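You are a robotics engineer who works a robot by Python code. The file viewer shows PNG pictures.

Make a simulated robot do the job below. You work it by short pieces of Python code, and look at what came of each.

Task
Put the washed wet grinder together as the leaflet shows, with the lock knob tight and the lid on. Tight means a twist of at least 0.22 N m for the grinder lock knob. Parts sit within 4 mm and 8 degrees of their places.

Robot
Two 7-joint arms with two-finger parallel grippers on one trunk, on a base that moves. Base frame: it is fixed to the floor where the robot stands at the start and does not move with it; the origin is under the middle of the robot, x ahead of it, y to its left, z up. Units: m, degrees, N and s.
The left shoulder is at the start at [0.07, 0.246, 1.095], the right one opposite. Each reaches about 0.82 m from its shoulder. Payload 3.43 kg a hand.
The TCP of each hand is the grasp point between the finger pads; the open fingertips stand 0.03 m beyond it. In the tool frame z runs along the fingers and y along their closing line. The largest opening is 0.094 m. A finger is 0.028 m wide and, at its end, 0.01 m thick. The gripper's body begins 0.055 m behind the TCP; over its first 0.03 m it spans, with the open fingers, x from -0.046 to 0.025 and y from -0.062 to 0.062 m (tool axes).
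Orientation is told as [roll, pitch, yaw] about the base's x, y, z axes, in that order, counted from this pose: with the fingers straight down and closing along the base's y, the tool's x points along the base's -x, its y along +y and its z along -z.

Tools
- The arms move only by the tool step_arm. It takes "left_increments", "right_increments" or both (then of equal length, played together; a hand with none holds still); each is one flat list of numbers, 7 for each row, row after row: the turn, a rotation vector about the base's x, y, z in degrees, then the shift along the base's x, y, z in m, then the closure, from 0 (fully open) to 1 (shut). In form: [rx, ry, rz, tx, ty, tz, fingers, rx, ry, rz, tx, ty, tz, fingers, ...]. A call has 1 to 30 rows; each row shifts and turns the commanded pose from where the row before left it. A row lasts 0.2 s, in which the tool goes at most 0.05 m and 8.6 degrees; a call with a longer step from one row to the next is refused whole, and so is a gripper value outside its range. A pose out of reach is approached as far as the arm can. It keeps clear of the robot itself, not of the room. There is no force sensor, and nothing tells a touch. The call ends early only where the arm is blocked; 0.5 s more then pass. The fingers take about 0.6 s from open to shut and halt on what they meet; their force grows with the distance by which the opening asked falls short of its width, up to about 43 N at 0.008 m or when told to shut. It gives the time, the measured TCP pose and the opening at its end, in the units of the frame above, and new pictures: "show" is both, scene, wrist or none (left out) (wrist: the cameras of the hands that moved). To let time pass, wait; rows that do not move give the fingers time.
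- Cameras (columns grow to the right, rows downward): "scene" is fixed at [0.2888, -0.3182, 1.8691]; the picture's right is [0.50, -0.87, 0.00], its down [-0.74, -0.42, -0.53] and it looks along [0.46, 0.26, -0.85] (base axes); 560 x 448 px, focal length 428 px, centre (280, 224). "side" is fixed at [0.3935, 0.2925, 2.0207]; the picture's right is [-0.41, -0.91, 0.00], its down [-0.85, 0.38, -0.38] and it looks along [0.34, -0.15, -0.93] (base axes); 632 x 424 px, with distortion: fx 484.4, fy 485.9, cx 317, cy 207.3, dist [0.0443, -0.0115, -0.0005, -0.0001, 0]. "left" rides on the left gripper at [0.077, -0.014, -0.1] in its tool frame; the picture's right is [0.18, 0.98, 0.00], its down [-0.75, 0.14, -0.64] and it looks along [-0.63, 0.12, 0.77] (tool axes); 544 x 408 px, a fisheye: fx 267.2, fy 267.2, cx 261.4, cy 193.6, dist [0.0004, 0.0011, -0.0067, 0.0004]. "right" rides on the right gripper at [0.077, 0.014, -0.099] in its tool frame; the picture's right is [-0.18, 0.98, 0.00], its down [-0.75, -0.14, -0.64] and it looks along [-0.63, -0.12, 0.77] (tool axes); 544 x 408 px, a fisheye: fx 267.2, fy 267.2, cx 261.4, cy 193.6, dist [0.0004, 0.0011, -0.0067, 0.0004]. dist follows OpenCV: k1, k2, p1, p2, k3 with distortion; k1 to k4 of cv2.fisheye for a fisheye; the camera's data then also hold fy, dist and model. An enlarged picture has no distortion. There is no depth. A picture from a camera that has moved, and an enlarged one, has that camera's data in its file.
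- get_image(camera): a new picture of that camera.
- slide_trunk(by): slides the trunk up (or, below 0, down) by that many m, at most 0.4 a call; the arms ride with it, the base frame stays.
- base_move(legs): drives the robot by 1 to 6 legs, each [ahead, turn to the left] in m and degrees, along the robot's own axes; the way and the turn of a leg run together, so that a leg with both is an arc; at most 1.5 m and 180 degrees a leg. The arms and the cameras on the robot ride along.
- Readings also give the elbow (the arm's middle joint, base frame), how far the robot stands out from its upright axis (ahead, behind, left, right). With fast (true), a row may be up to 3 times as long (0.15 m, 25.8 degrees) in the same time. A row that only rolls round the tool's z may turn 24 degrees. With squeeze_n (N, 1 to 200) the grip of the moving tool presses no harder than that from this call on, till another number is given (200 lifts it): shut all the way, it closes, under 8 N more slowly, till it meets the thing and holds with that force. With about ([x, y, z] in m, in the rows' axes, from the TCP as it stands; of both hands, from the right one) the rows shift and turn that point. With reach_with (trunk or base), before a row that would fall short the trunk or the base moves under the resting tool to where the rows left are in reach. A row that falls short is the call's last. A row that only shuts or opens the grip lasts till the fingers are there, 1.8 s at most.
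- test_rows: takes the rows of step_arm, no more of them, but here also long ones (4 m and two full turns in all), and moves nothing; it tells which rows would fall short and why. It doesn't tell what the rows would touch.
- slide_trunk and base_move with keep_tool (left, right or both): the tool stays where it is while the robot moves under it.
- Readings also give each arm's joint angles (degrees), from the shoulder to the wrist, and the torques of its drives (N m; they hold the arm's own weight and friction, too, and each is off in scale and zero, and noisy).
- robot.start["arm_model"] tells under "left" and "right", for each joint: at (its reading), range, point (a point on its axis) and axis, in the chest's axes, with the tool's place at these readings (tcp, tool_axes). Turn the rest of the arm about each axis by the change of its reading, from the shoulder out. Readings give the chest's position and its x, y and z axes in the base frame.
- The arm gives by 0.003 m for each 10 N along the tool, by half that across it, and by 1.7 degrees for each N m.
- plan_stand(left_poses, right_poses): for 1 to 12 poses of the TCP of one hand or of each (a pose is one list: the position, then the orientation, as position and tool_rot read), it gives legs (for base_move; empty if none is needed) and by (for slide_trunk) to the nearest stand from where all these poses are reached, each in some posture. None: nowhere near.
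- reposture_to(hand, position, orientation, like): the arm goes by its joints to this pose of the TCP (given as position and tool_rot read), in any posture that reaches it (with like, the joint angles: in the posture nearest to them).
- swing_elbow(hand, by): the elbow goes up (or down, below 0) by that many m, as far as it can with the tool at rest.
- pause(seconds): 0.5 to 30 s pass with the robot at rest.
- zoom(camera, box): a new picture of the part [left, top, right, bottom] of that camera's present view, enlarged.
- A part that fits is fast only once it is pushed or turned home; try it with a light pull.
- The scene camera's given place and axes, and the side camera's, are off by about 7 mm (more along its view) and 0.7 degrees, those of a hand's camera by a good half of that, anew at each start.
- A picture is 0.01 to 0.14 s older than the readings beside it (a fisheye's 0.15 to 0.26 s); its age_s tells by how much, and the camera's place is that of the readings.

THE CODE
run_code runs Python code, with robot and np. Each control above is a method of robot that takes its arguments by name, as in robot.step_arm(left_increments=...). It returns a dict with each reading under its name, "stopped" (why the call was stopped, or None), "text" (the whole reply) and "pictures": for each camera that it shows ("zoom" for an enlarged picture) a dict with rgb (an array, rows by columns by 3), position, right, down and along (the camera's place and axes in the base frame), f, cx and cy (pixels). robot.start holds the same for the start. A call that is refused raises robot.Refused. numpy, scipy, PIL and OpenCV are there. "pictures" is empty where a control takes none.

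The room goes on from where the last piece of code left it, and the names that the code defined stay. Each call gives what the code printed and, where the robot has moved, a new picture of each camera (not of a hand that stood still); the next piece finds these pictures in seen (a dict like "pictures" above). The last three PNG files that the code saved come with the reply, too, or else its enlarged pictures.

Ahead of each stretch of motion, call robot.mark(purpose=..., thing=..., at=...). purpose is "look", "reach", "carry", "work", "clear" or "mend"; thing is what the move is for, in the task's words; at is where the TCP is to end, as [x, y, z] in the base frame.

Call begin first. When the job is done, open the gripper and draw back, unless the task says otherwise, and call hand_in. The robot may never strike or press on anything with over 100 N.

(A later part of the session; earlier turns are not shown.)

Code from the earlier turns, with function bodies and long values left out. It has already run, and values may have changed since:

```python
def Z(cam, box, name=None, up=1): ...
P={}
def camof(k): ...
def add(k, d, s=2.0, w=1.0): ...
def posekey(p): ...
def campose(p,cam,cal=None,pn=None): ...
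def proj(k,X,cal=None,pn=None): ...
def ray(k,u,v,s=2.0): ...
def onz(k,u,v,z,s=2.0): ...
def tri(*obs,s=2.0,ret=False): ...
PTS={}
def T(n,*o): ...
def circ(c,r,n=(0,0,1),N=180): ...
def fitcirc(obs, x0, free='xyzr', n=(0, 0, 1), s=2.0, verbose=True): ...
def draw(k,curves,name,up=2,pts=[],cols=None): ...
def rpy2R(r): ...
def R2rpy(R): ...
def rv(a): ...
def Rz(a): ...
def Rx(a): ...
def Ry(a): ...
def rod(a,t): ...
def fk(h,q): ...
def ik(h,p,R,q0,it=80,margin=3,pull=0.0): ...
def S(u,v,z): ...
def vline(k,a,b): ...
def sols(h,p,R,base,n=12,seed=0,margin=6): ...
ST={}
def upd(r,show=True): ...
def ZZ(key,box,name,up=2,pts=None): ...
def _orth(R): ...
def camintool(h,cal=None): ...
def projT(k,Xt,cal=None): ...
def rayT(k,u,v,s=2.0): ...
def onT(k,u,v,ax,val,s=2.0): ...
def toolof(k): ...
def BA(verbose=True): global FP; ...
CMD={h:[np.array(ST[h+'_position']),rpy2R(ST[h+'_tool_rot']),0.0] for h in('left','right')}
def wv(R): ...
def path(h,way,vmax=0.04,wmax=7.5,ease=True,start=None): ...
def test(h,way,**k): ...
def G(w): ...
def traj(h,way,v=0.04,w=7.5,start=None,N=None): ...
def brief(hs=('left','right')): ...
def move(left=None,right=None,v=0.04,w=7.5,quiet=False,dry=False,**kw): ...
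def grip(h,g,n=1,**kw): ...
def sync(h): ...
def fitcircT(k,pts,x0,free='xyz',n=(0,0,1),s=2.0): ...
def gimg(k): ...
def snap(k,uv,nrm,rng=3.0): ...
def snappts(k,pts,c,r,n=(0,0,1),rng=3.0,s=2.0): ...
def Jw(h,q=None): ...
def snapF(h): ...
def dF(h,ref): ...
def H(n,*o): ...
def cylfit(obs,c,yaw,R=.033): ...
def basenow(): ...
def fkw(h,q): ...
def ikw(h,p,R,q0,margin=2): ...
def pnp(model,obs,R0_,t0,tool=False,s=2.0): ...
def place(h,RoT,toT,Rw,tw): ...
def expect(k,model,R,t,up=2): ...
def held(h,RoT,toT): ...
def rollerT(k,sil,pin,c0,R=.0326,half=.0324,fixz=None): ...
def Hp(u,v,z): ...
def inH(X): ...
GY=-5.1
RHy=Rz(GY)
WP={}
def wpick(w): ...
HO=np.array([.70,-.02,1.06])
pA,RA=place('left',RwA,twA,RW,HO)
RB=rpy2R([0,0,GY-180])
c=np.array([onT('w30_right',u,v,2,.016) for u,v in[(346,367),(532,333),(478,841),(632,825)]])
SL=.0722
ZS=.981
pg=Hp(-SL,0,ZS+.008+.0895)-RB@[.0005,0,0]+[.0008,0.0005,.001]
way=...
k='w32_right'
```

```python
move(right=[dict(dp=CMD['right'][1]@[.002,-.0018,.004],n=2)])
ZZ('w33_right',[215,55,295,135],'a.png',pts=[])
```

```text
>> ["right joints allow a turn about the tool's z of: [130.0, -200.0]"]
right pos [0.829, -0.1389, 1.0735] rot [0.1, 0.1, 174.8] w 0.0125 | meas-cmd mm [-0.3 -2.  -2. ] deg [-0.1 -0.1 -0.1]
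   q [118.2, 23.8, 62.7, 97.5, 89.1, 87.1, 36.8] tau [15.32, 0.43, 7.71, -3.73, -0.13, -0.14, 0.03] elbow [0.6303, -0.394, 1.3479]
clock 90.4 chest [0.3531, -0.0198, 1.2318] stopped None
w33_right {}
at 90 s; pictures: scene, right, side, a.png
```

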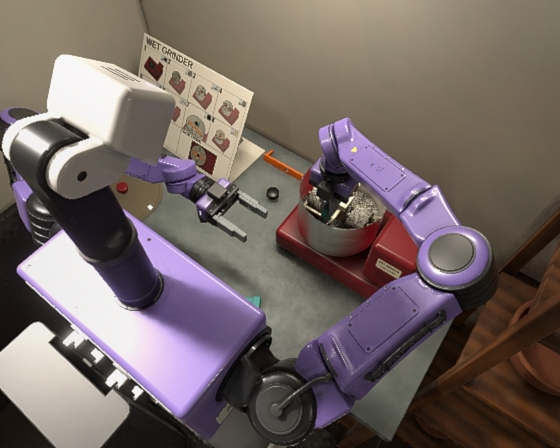

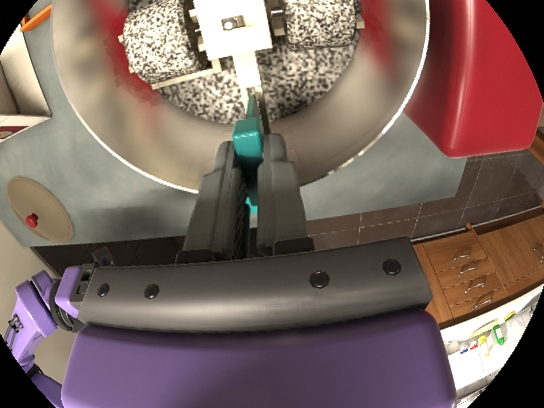

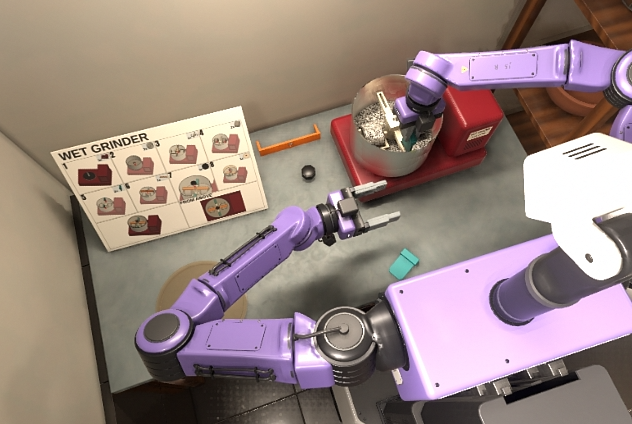

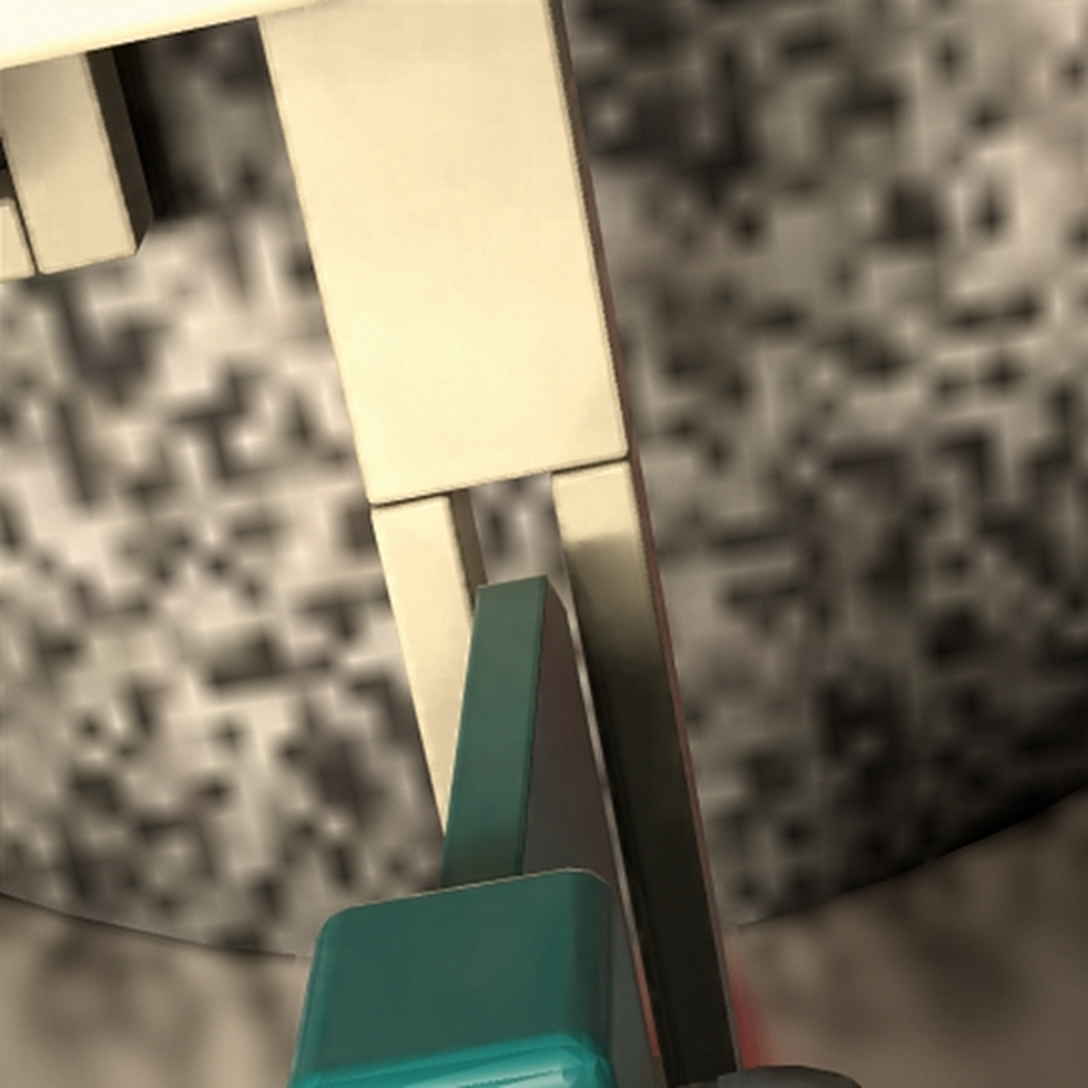

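```python
k='w33_right'
s=np.array([onT(k,u,v,2,.0925) for u,v in[(447,494),(553,474),(668,1080),(371,506),(628,458)]]); print(np.round(s*1000,2).tolist())
b=np.array([onT(k,u,v,2,z) for u,v,z in[(478,587,.0815),(546,576,.0815),(564,612,.0895),(648,1030,.0895)]]); print(np.round(b*1000,2).tolist())
dy=(s[0,1]+s[1,1])/2-(b[0,1]+b[1,1])/2; dx=s[:2,0].mean()-b[:2,0].mean()-.0006; print(dx,dy)
ref=snapF('right')
if abs(dy)<.0012:
    move(right=[dict(dp=CMD['right'][1]@[dx,dy,.001],n=1),dict(dp=[0,0,-.008],v=.004)],quiet=True); F=dF('right',ref)
    if F[2]<5:
        move(right=[dict(dp=[0,0,-.03],v=.012),dict(dp=[0,0,-.0195],v=.007)]); dF('right',ref)
ZZ('w34_right',[190,20,330,200],'a.png',pts=[])
```

```text
[[22.22, -3.18, 92.5], [22.2, 3.22, 92.5], [-17.71, 3.12, 92.5], [22.36, -7.77, 92.5], [22.29, 7.73, 92.5]]
[[20.18, -1.33, 81.5], [20.08, 2.59, 81.5], [15.18, 2.54, 89.5], [-12.4, 2.69, 89.5]]
0.0014757886792915488 -0.0006117030462615214
>> ["right joints allow a turn about the tool's z of: [130.0, -200.0]"]
   dtau [ 0.28 -0.2  -0.34 -0.14  0.12 -0.06 -0.01] ext force change [-0.  -0.3  0.5]
>> ["right joints allow a turn about the tool's z of: [130.0, -210.0]"]
right pos [0.8299, -0.1363, 1.0169] rot [0.1, 0.3, 174.7] w 0.0125 | meas-cmd mm [-0.9  0.1 -0.1] deg [-0.1 -0.3 -0.2]
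   q [112.9, 22.2, 59.6, 97.3, 86.9, 79.8, 41.2] tau [13.48, 0.17, 6.37, -2.49, 0.13, -0.02, 0.01] elbow [0.6396, -0.3883, 1.3268]
clock 93.2 chest [0.3512, -0.0208, 1.23] stopped None
   dtau [-1.84 -0.26 -1.34  1.24  0.26  0.12 -0.02] ext force change [ 1.4 -0.4  4.3]
w34_right {}
at 93 s; pictures: scene, right, side, a.png
```

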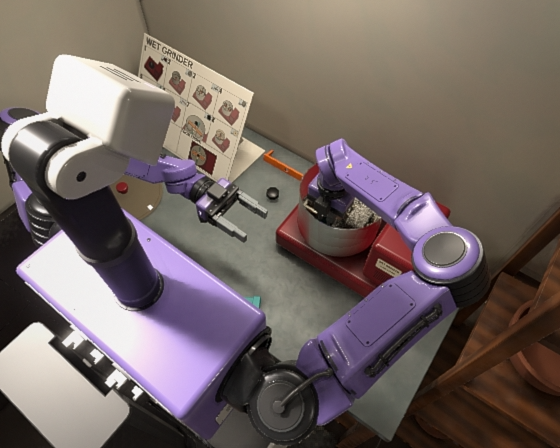

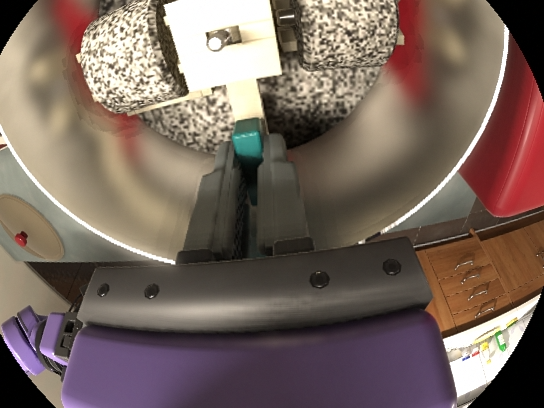

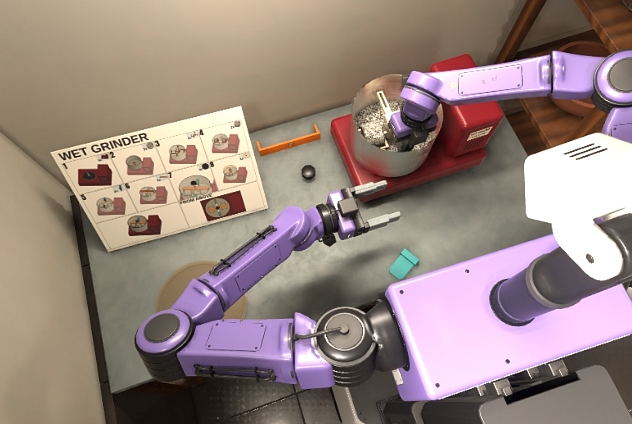

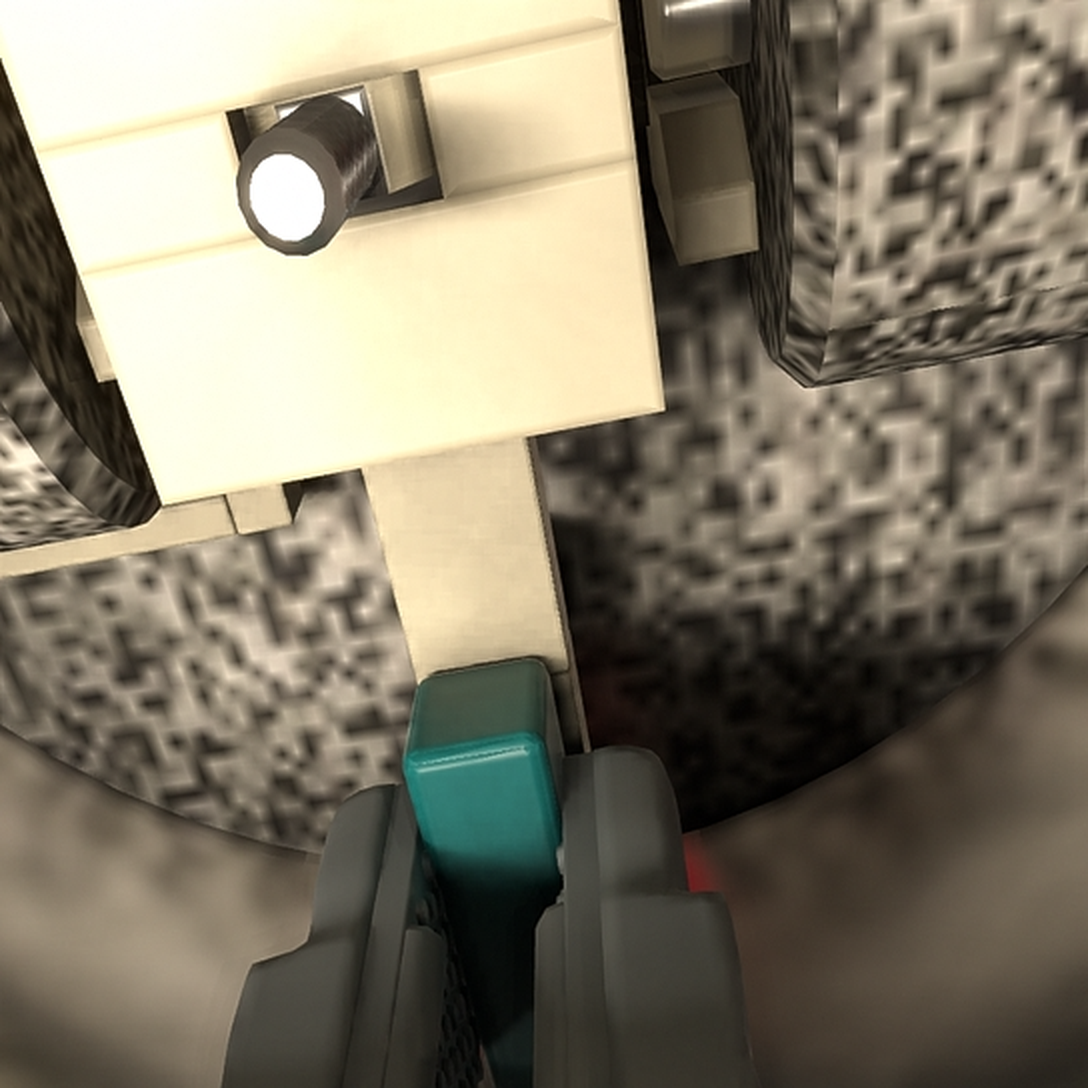

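```python
k='w34_right'
for z in(.013,.014,.015):
    b=np.array([onT(k,u,v,2,z) for u,v in[(162,504),(665,410)]]); print(z,np.linalg.norm(b[0]-b[1]))
RB2=rpy2R([0,0,GY]); R95=rpy2R([0,0,GY-90])
wr=[dict(dp=[0,0,.001],g=G(.03),n=2),dict(dp=[0,0,.05],v=.025),dict(dp=[0,0,.04],b=.02),dict(p=[.77,-.17,1.14],R=R95,b=.02,w=8.4),dict(p=[.70,-.20,1.15],R=RB2,w=8.4)]
far=Hp(SL,0,1.017)
move(right=wr+[dict(p=[.70,-.20,1.15],n=1),dict(p=[.74,-.10,1.15]),dict(p=far+[0,0,.133]),dict(p=far)],dry=True)
for yaw in(GY,GY-8):
  for p in(far,far+[0,0,.133],HO+[0,0,.077]):
    best=None
    for s in sols('right',p,rpy2R([0,0,yaw]),(.3515,-.0205,-6.8,1.231),n=8,margin=2):
        if s[0][5]>0 and (best is None or s[0][6]>best[0][6]): best=s
    print(yaw,p,None if best is None else (np.round(best[0]),best[1]))
```

```text
0.013 0.03952565587689249
0.014 0.03989064613138407
0.015 0.040255636385875634
41 rows: right hand would fall short: row 19, 20 (row 19: joint 7 at its end (1 is at the shoulder); short by 0.019 m and 1.0 degrees; another posture of the arm reaches the last pose; with reach_with the robot looks for a place from which the rows are in reach)
-5.1 [ 0.9707 -0.1519  1.017 ] (array([ 101.,    4.,   60.,   49.,   92.,   91., -170.]), array([ 0.6781, -0.3028,  1.2736]))
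-5.1 [ 0.9707 -0.1519  1.15  ] None
-5.1 [ 0.7   -0.02   1.137] (array([ 123.,   14.,   79.,  109.,   92.,   93., -120.]), array([ 0.6306, -0.3441,  1.3816]))
-13.1 [ 0.9707 -0.1519  1.017 ] (array([ 102.,    4.,   59.,   49.,   92.,   91., -162.]), array([ 0.6781, -0.3024,  1.2742]))
-13.1 [ 0.9707 -0.1519  1.15  ] None
-13.1 [ 0.7   -0.02   1.137] (array([ 118.,   15.,   83.,  109.,   85.,   98., -113.]), array([ 0.6409, -0.3489,  1.361 ]))
at 93 s; pictures: scene, side
```

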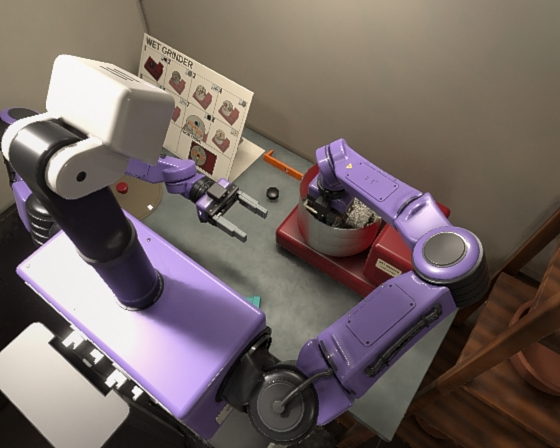

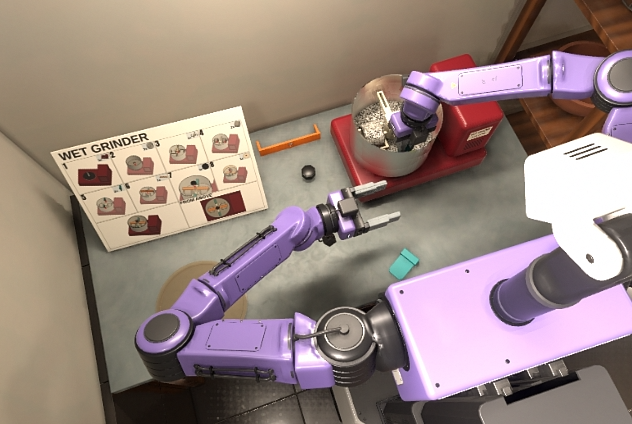

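```python
Vh=RHy@[0,1,0]; RB2=rv(-12*Vh)@RB; print(RB2[:,2])
hc=np.mean([PTS['w2'+c] for c in 'cdef'],0); WP['w2']=(hc,WP['w2'][1]); pw2,Rw2=wpick('w2'); print(pw2)
wr=[dict(dp=[0,0,.001],g=G(.03),n=2),dict(dp=[0,0,.05],v=.025),dict(dp=[0,0,.04],b=.02),dict(p=[.79,-.12,1.14],R=RB2,g=G(.034))]
wl=[dict(p=pw2+[.01,.02,.11],R=Rw2,w=8,b=.03),dict(p=pw2+[0,0,.06],v=.025)]
move(right=wr+[dict(p=[.74,-.10,1.15]),dict(p=far+[0,0,.133]),dict(p=far)],dry=True)
robot.mark(purpose='clear',thing='wiper',at=[.79,-.12,1.14])
move(right=wr)
if move(left=wl+[dict(p=pw2),dict(dp=[0,0,.04]),dict(p=pA,R=RA,w=8)],dry=True):
    robot.mark(purpose='reach',thing='second wiper',at=[float(a) for a in pw2])
    move(left=wl)
    ZZ('w35_left',[180,30,360,200],'a.png',pts=['w2'+c for c in 'abcdefgh'])
```

```text
[ 0.2071 -0.0185 -0.9781]
[ 0.6092 -0.0624  0.8505]
19 rows: every row is in reach
>> ["right joints allow a turn about the tool's z of: [120.0, -220.0]"]
right pos [0.7897, -0.1213, 1.1371] rot [-0.1, 12.2, 174.7] w 0.0341 | meas-cmd mm [-0.3 -1.3 -2.9] deg [ 0.1 -0.2 -0.2]
   q [129.5, 27.5, 66.0, 111.9, 84.8, 85.1, 50.1] tau [12.54, 1.13, 7.13, -4.87, -0.19, -0.25, -0.02] elbow [0.5923, -0.4051, 1.393]
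clock 95.9 chest [0.3515, -0.0208, 1.2299] stopped None
29 rows: left hand would fall short: row 5, 6, 7, 8, 9, 10 (row 5: joint 4 at its end (1 is at the shoulder); short by 0.009 m and 6.0 degrees; another posture of the arm reaches the last pose; with reach_with the robot looks for a place from which the rows are in reach)
at 96 s; pictures: scene, right, side
```

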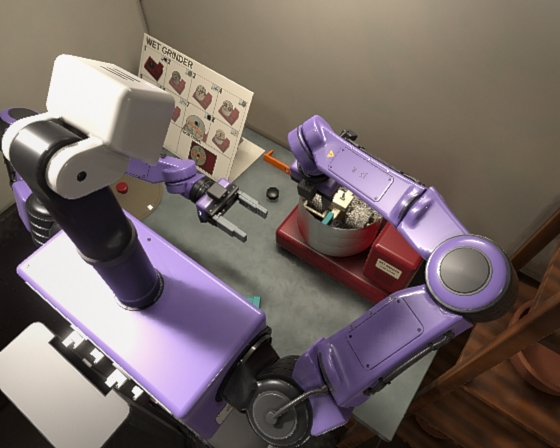

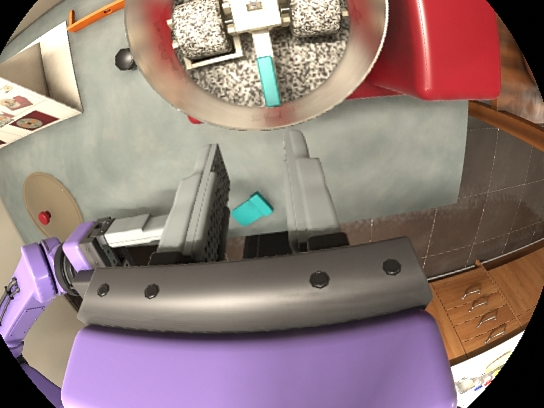

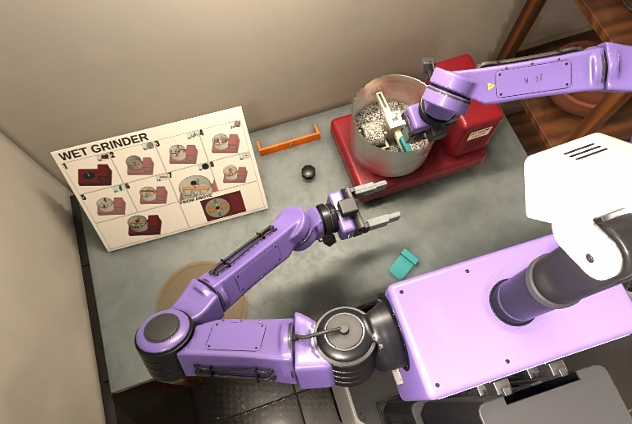

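```python
def Rmid(A,B,f): return rv(f*wv(B@A.T))@A
Rm_=Rmid(RA,Rw2,.5)
wl=[dict(p=[.685,-.04,.965],R=Rm_,w=8,b=.05),dict(p=pw2+[0,0,.06],R=Rw2,w=8)]
back=[dict(p=pw2),dict(dp=[0,0,.045]),dict(p=[.685,-.04,.965],R=Rm_,w=8,b=.05),dict(p=pA,R=RA,w=8)]
if move(left=wl+back,dry=True):
    robot.mark(purpose='reach',thing='second wiper',at=[float(a) for a in pw2])
    move(left=wl)
    ZZ('w35_left',[180,30,360,200],'a.png',pts=['w2'+c for c in 'abcdefgh'])
```

```text
27 rows: every row is in reach
>> ["left joints allow a turn about the tool's z of: [30.0, -360.0]"]
left pos [0.6074, -0.0608, 0.9123] rot [-0.1, 0.2, -65.9] w 0.0658 | meas-cmd mm [-1.8  1.6  1.8] deg [ 0.1  0.2 -0. ]
   q [119.3, -4.6, 50.4, 124.9, 83.8, 47.1, -135.7] tau [13.11, 4.61, 5.66, -2.37, 0.1, -0.06, -0.18] elbow [0.7022, 0.1411, 1.3569]
clock 100.2 chest [0.352, -0.0195, 1.2305] stopped None
w35_left {'w2a': (718, 259), 'w2b': (468, 202), 'w2c': (632, 798), 'w2d': (333, 748), 'w2e': (660, 688), 'w2f': (350, 634), 'w2g': (734, 334), 'w2h': (414, 266)}
at 100 s; pictures: scene, left, side, a.png
```

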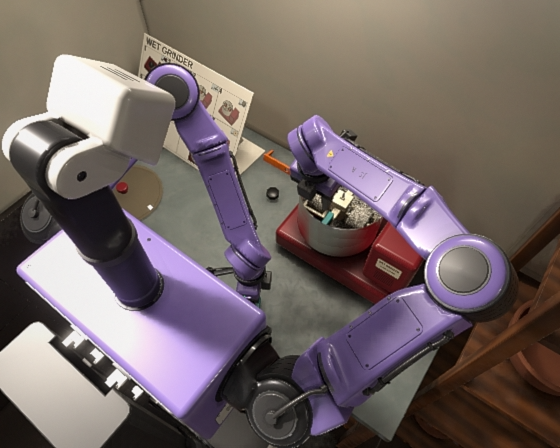

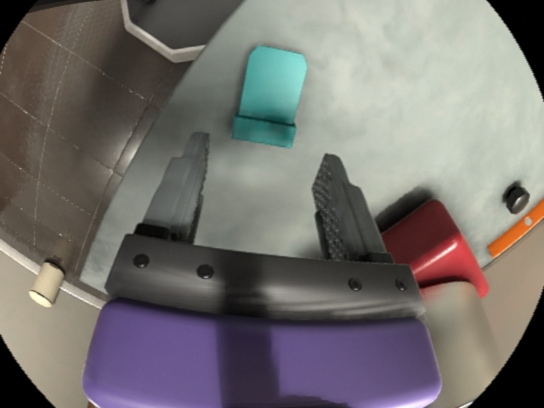

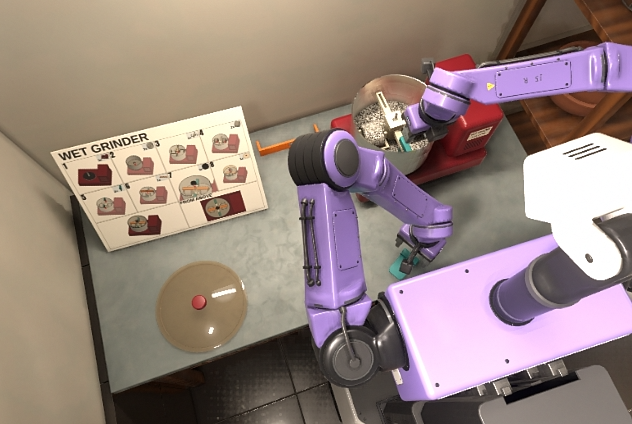

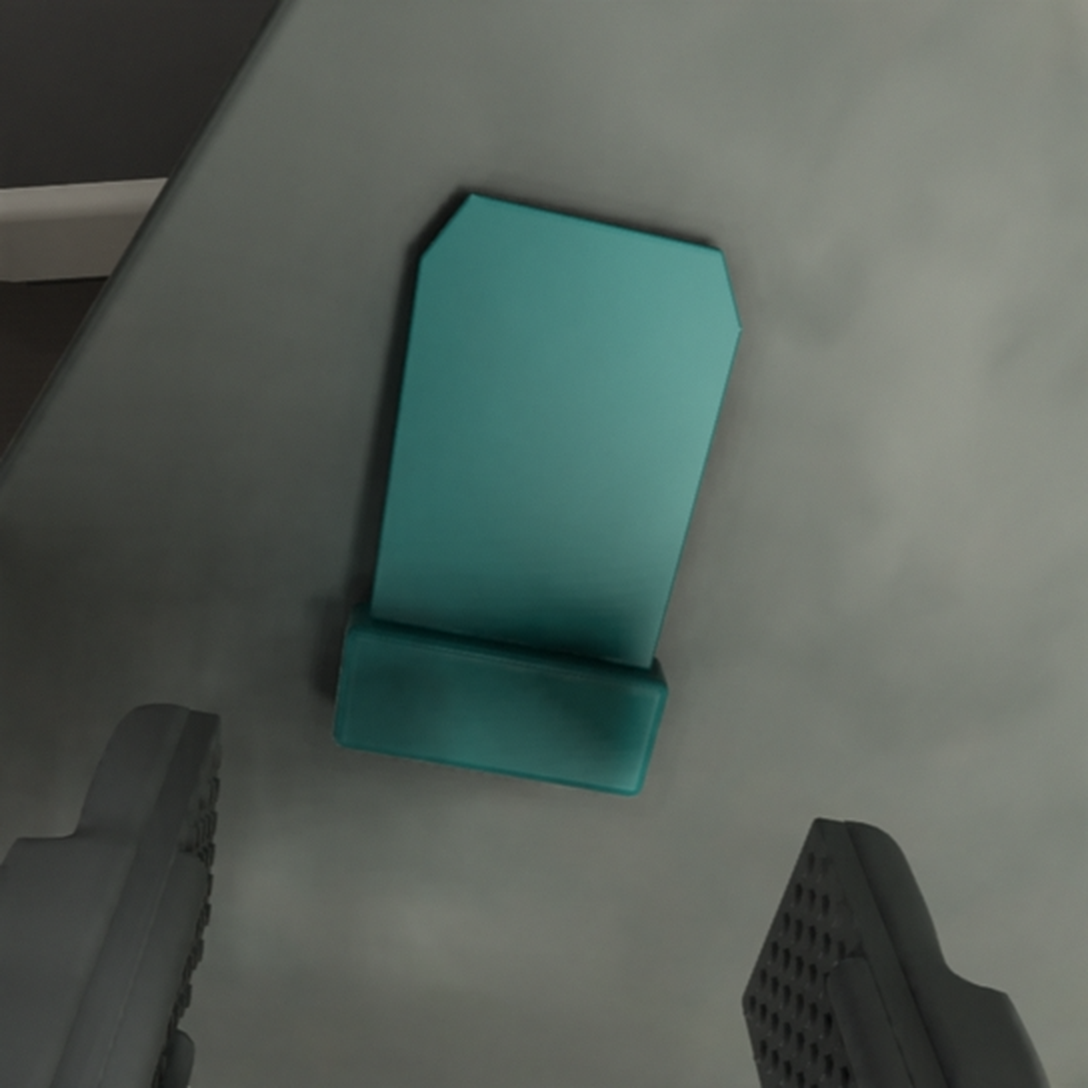

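```python
add('w35_left',dict(w2a=(721,250),w2b=(471,194),w2g=(741,329),w2h=(420,260)),w=.7)
add('w35_left',dict(w2c=(635,790),w2d=(337,739),w2e=(664,689),w2f=(351,631)),w=.3)
BA(verbose=False)
Rt,pt=toolof('w35_left'); hc=np.mean([PTS['w2'+c] for c in 'cdef'],0); WP['w2']=(hc,WP['w2'][1]); pw2,Rw2=wpick('w2')
d=pw2-pt; print(pt,CMD['left'][0],pw2,d)
ref=snapF('left')
move(left=[dict(dp=[d[0],d[1],d[2]+.02],v=.025,b=.005,g=G(.062)),dict(dp=[0,0,-.02],v=.01)],quiet=True)
grip('left',1.0)
robot.mark(purpose='carry',thing='second wiper',at=[0.7,0.005,1.06])
if abs(ST['left_width']-.0467)<.002:
    wl=[dict(dp=[0,0,.045],v=.025,b=.02),dict(p=[.685,-.04,.965],R=Rm_,w=8,b=.05),dict(p=pA,R=RA,w=8)]
    pB=HO+[-.003,.003,0]-RB2[:,2]*.027
    wr=[dict(p=CMD['right'][0]+[0,0,.002],n=10),dict(p=pB-RB2[:,2]*.05,v=.025)]
    if move(left=wl,right=wr,dry=True):
        move(left=wl,right=wr)
        ZZ('w36_left',[170,20,370,260],'a.png',pts=[])
        ZZ('w36_right',[170,30,350,230],'b.png',pts=[])
```

```text
[ 0.6074 -0.0604  0.9117] [ 0.6092 -0.0624  0.9105] [ 0.6092 -0.0623  0.8505] [ 0.0018 -0.0019 -0.0612]
>> ["left joints allow a turn about the tool's z of: [40.0, -360.0]"]
left pos [0.6093, -0.065, 0.851] rot [-0.1, 0.2, -65.9] w 0.0469 | meas-cmd mm [-1.6 -0.8  1.7] deg [ 0.1  0.2 -0. ]
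   q [110.6, -10.9, 43.6, 117.8, 76.3, 42.7, -129.2] tau [14.63, 3.76, 5.4, -1.25, 0.15, -0.15, -0.26] elbow [0.7097, 0.109, 1.3083]
clock 102.5 chest [0.352, -0.0199, 1.2305] stopped None
18 rows: every row is in reach
>> ["left joints allow a turn about the tool's z of: [90.0, -320.0]", "right joints allow a turn about the tool's z of: [100.0, -240.0]"]
left pos [0.7013, 0.0066, 1.0579] rot [1.4, -85.6, -96.3] w 0.0469 | meas-cmd mm [-1.   1.  -0.3] deg [ 0.1 -0.1  0.2]
   q [100.3, 70.8, 47.1, 131.9, 28.9, -36.4, -127.8] tau [12.6, -0.91, 6.94, 2.9, 0.33, -0.51, -0.25] elbow [0.5958, 0.4659, 1.2306]
right pos [0.6805, -0.0171, 1.1342] rot [0.0, 12.2, 174.7] w 0.0341 | meas-cmd mm [-0.6 -1.5 -1.1] deg [-0.  -0.2 -0.2]
   q [131.1, 12.5, 77.1, 118.7, 88.1, 85.1, 73.2] tau [10.17, 3.87, 6.24, -5.07, -0.16, -0.2, -0.05] elbow [0.6104, -0.3318, 1.4135]
clock 106.7 chest [0.3521, -0.0197, 1.2304] stopped None
w36_left {}
w36_right {}
at 107 s; pictures: scene, right, left, side, a.png, b.png
```

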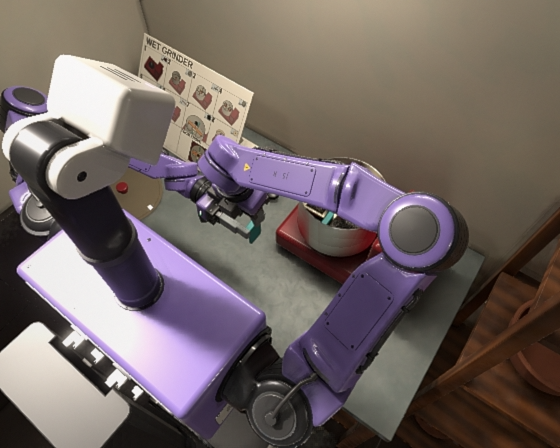

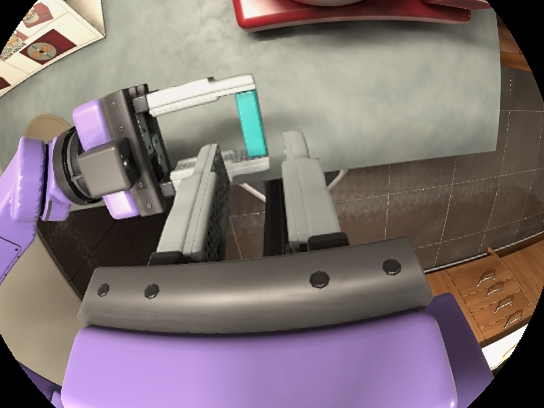

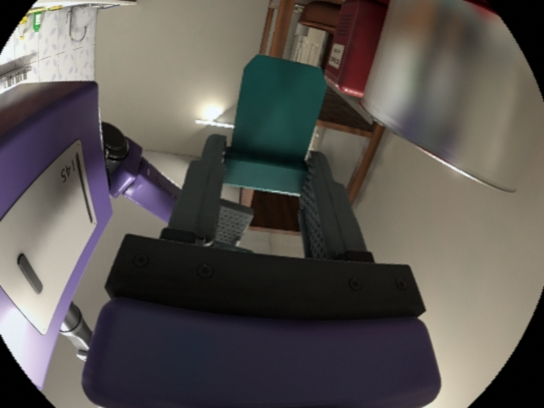

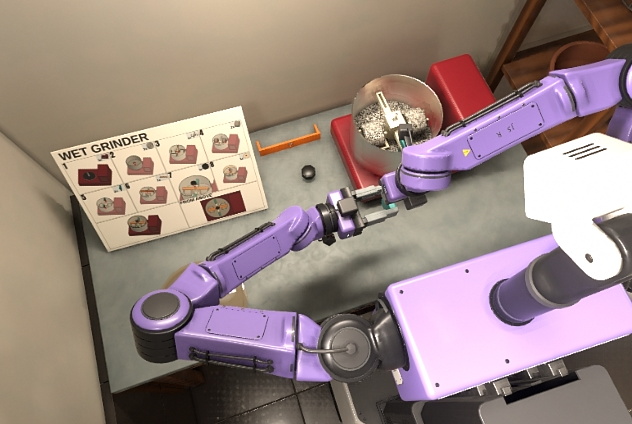

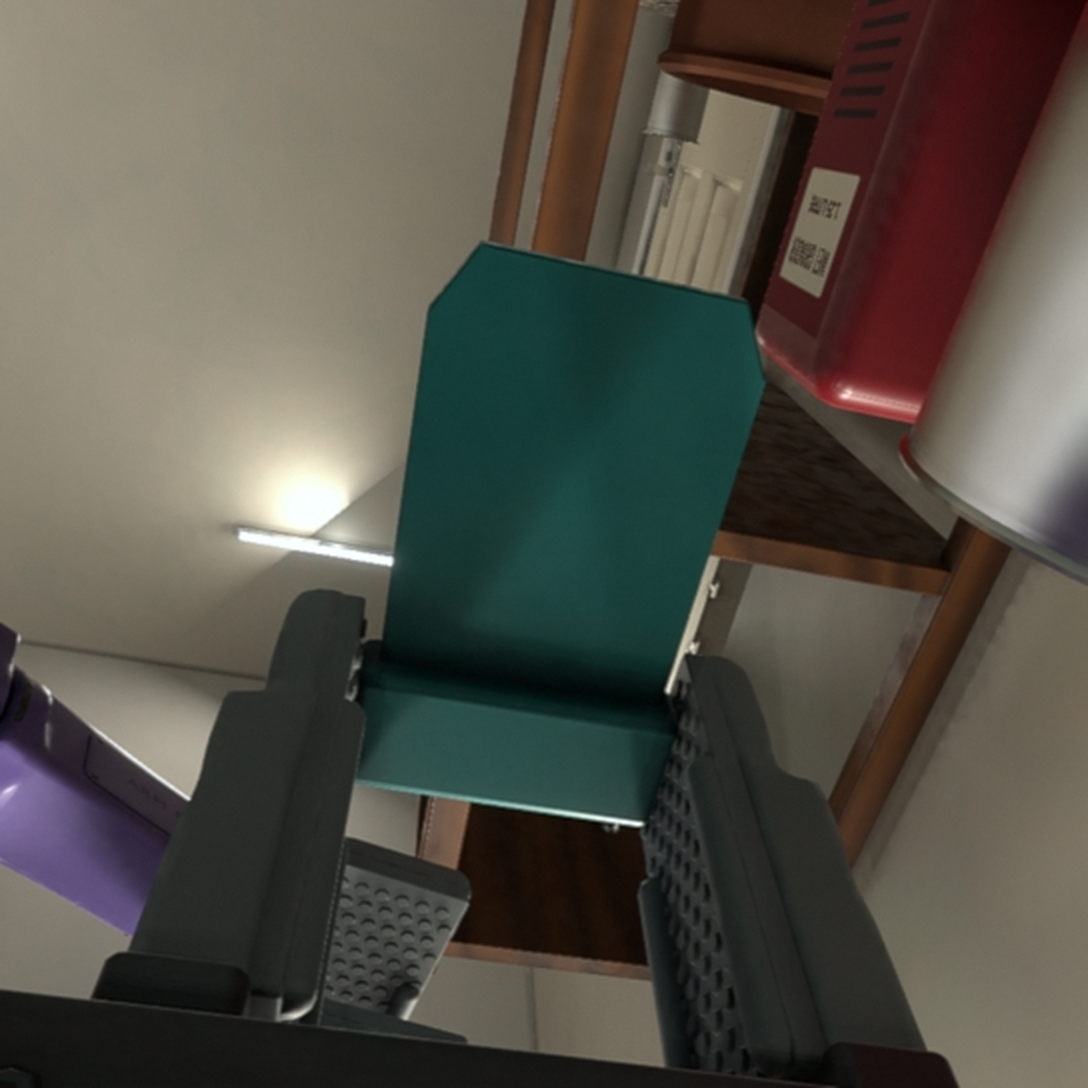

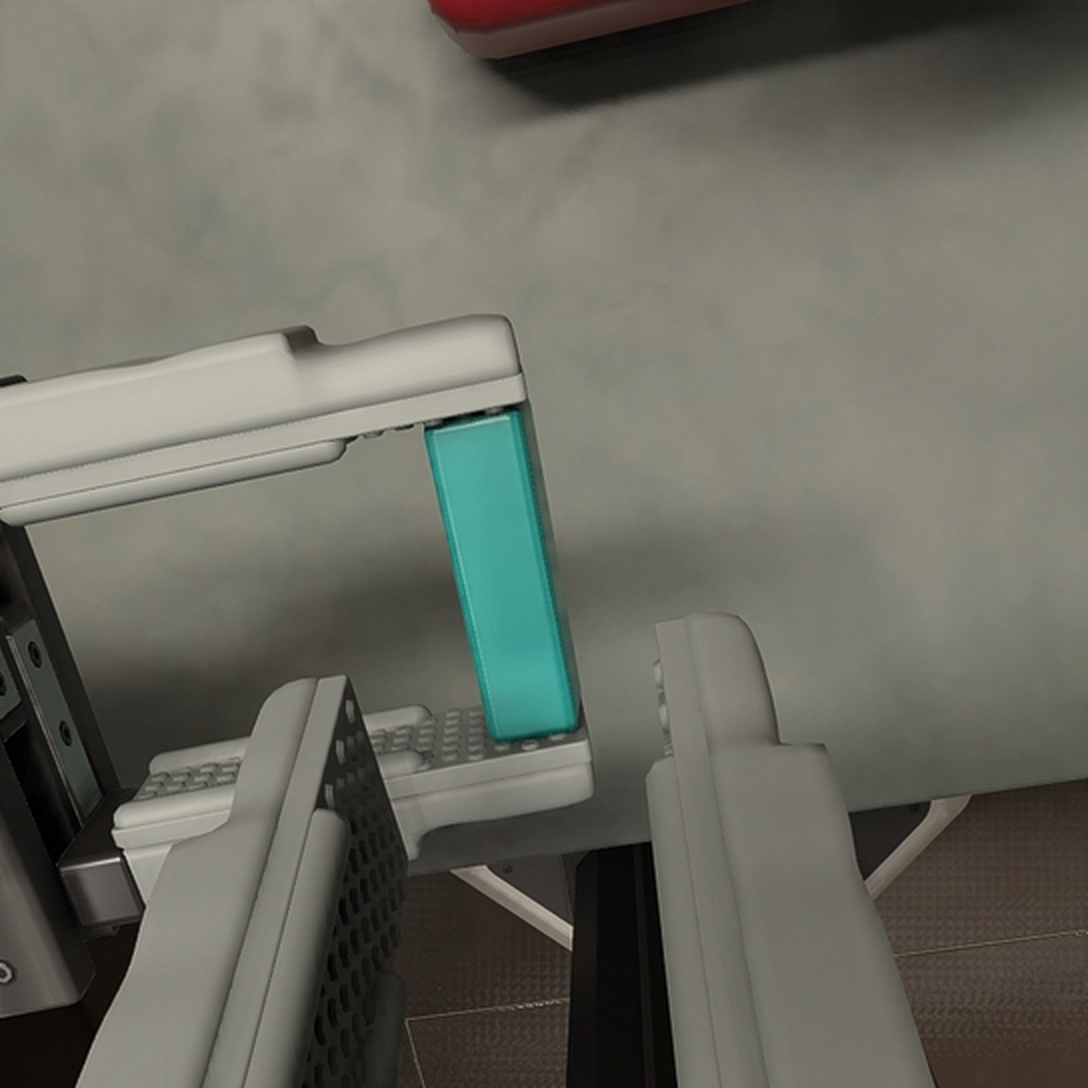

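```python
RtA,ptA=toolof('w36_left'); RtB,ptB=toolof('w36_right'); print(ptA,ptB)
def onPlaneT(k,u,v,n,p0):
    t,d=rayT(k,u,v); return t+d*((p0-t)@n)/(d@n)
Rc=CMD['right'][1]; up=Rc.T@[0,0,1.]
for dz in(.064,.066,.068):
    c=np.array([onPlaneT('w36_right',u,v,up,-up*dz) for u,v in[(425,430),(523,410),(491,744),(579,731)]]); print(dz,np.round(c.mean(0)*1000,1),'len',np.linalg.norm(c[0]+c[1]-c[2]-c[3])/2)
c=np.array([onPlaneT('w36_right',u,v,up,-up*.066) for u,v in[(425,430),(523,410),(491,744),(579,731)]]).mean(0)
d=c-[.001,0,.0175]; print(d)
robot.mark(purpose='reach',thing='second wiper',at=[float(a) for a in CMD['right'][0]+Rc@d])
way=[dict(dp=Rc@[d[0],d[1],.02],v=.02,b=.005,g=G(.028)),dict(dp=Rc@[0,0,d[2]-.02],v=.012)]
if move(right=way,dry=True): move(right=way)
ZZ('w37_right',[190,90,330,240],'a.png',pts=[])
ZZ('w37_left',[200,110,340,250],'b.png',up=1,pts=[])
```

```text
[0.7006 0.0076 1.0569] [ 0.6822 -0.0182  1.1339]
0.064 [ 4.  -2.3 66.3] len 0.044677619989635695
0.066 [ 3.2 -2.5 68.2] len 0.04519288859693219
0.068 [ 2.3 -2.8 70. ] len 0.04570815720422869
[ 0.0022 -0.0025  0.0507]
5 rows: every row is in reach
>> ["right joints allow a turn about the tool's z of: [150.0, -250.0]"]
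right pos [0.6935, -0.0159, 1.0857] rot [0.0, 12.1, 174.7] w 0.0278 | meas-cmd mm [-0.4 -1.7 -0.5] deg [-0.  -0.1 -0.2]
   q [126.3, 9.9, 72.3, 118.5, 83.2, 79.9, 77.6] tau [11.08, 3.6, 6.66, -4.1, -0.25, -0.15, 0.06] elbow [0.6278, -0.3248, 1.394]
clock 108.2 chest [0.352, -0.0197, 1.2304] stopped None
w37_right {}
w37_left {}
at 108 s; pictures: scene, right, side, a.png, b.png
```

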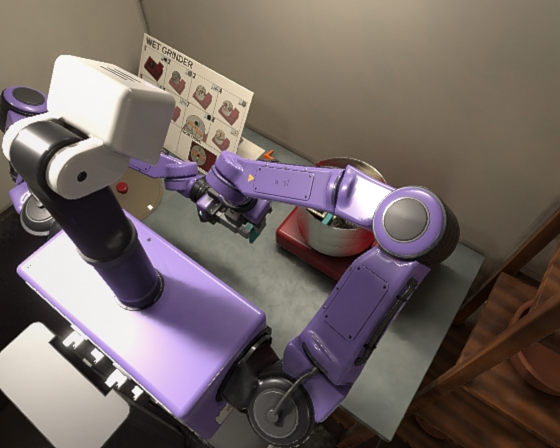

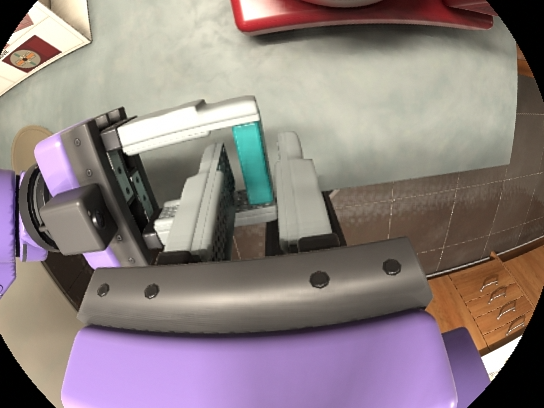

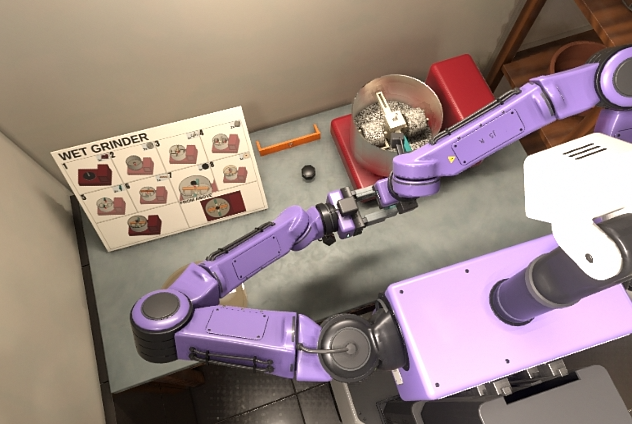

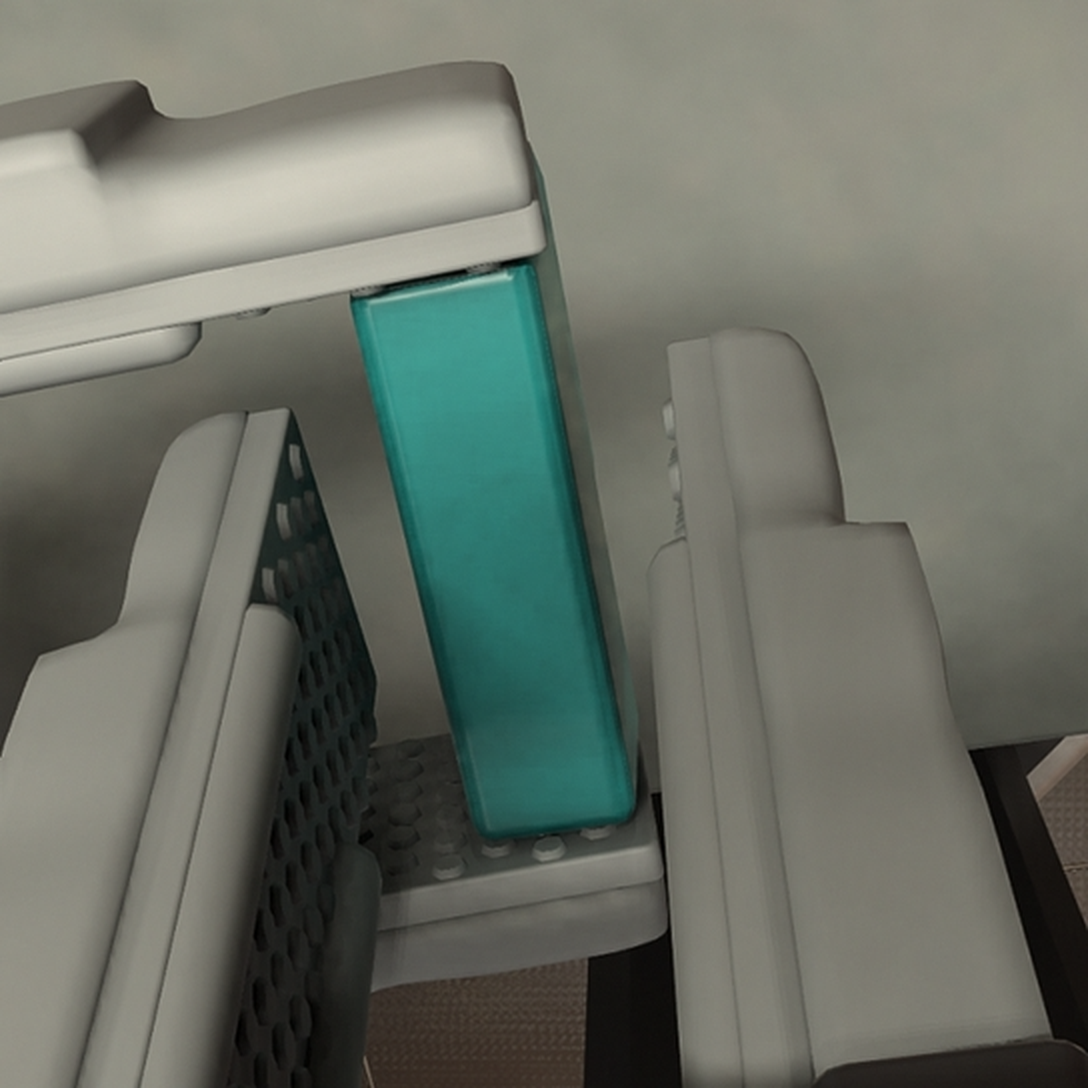

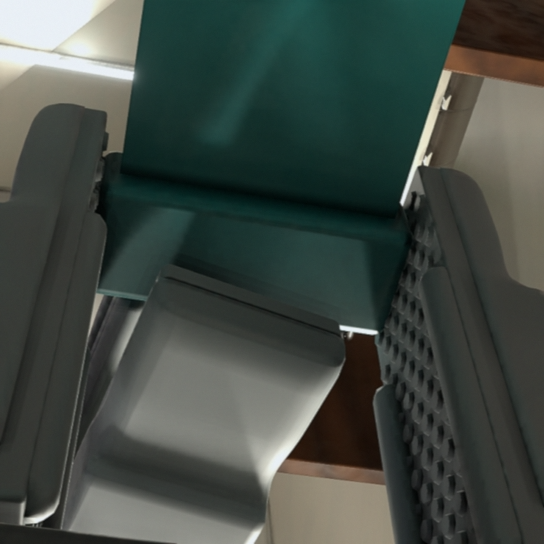

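```python
c=np.array([onPlaneT('w37_right',u,v,up,-up*.017) for u,v in[(352,298),(537,263),(480,840),(637,820)]]); print(np.round(c*1000,1).tolist(),np.round(c.mean(0)*1000,1)); c=c.mean(0)
grip('right',1.0)
grip('left',G(.066))
off=Rc@[c[0],0,c[2]]+[0,0,-.0735]
pg=Hp(SL,0,ZS+.006)-off+[.001,.0012,.002]
robot.mark(purpose='carry',thing='second wiper',at=[float(pg[0]),float(pg[1]),1.017])
way=[dict(dp=RHy@[0,-.035,.02],b=.015,v=.025),dict(p=[.74,-.09,1.15],b=.03),dict(p=np.r_[pg[:2],1.145],b=.015),dict(p=pg,v=.025)]
if abs(ST['right_width']-.0126)<.002 and move(right=way,dry=True): move(right=way,v=.035)
ZZ('w38_right',[190,30,330,170],'a.png',pts=[])
P['w38_side']=Z('side',[362,72,422,127],'b.png',2)
P['w38_scene']=Z('scene',[325,155,385,215],'c.png',2)
```

```text
[[24.9, -6.3, 22.7], [25.1, 6.9, 22.7], [-18.7, -6.1, 13.4], [-18.8, 6.8, 13.4]] [ 3.1  0.3 18. ]
right pos [0.6933, -0.0158, 1.0855] rot [-0.2, 12.1, 174.9] w 0.013 | meas-cmd mm [-0.6 -1.6 -0.7] deg [ 0.2 -0.1  0. ]
   q [126.3, 9.9, 72.4, 118.5, 83.1, 79.8, 77.7] tau [10.79, 3.88, 6.41, -4.12, -0.24, 0.04, 0.01] elbow [0.6278, -0.3248, 1.394]
clock 108.7 chest [0.3521, -0.0196, 1.2304] stopped None
left pos [0.7, 0.0058, 1.0581] rot [0.8, -85.5, -95.8] w 0.066 | meas-cmd mm [-2.3  0.2 -0.1] deg [ 0.2 -0.1  0.1]
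   q [100.1, 70.5, 47.3, 131.9, 29.2, -36.2, -128.0] tau [11.54, -1.75, 7.34, 2.81, 0.49, -0.53, -0.29] elbow [0.5982, 0.4652, 1.2321]
clock 110.0 chest [0.3521, -0.0196, 1.2304] stopped None
13 rows: every row is in reach
>> ["right joints allow a turn about the tool's z of: [150.0, -190.0]"]
right pos [0.9655, -0.1502, 1.0778] rot [0.0, 12.1, 174.7] w 0.0127 | meas-cmd mm [ 0.6 -0.2 -1.7] deg [-0.  -0.1 -0.2]
   q [111.8, 12.8, 61.3, 69.4, 86.2, 81.6, 25.7] tau [17.88, 1.19, 6.75, -4.39, -0.26, -0.31, 0.04] elbow [0.6596, -0.3432, 1.3236]
clock 113.3 chest [0.3525, -0.0197, 1.2304] stopped None
w38_right {}
at 113 s; pictures: scene, right, left, side, a.png, b.png, c.png
```

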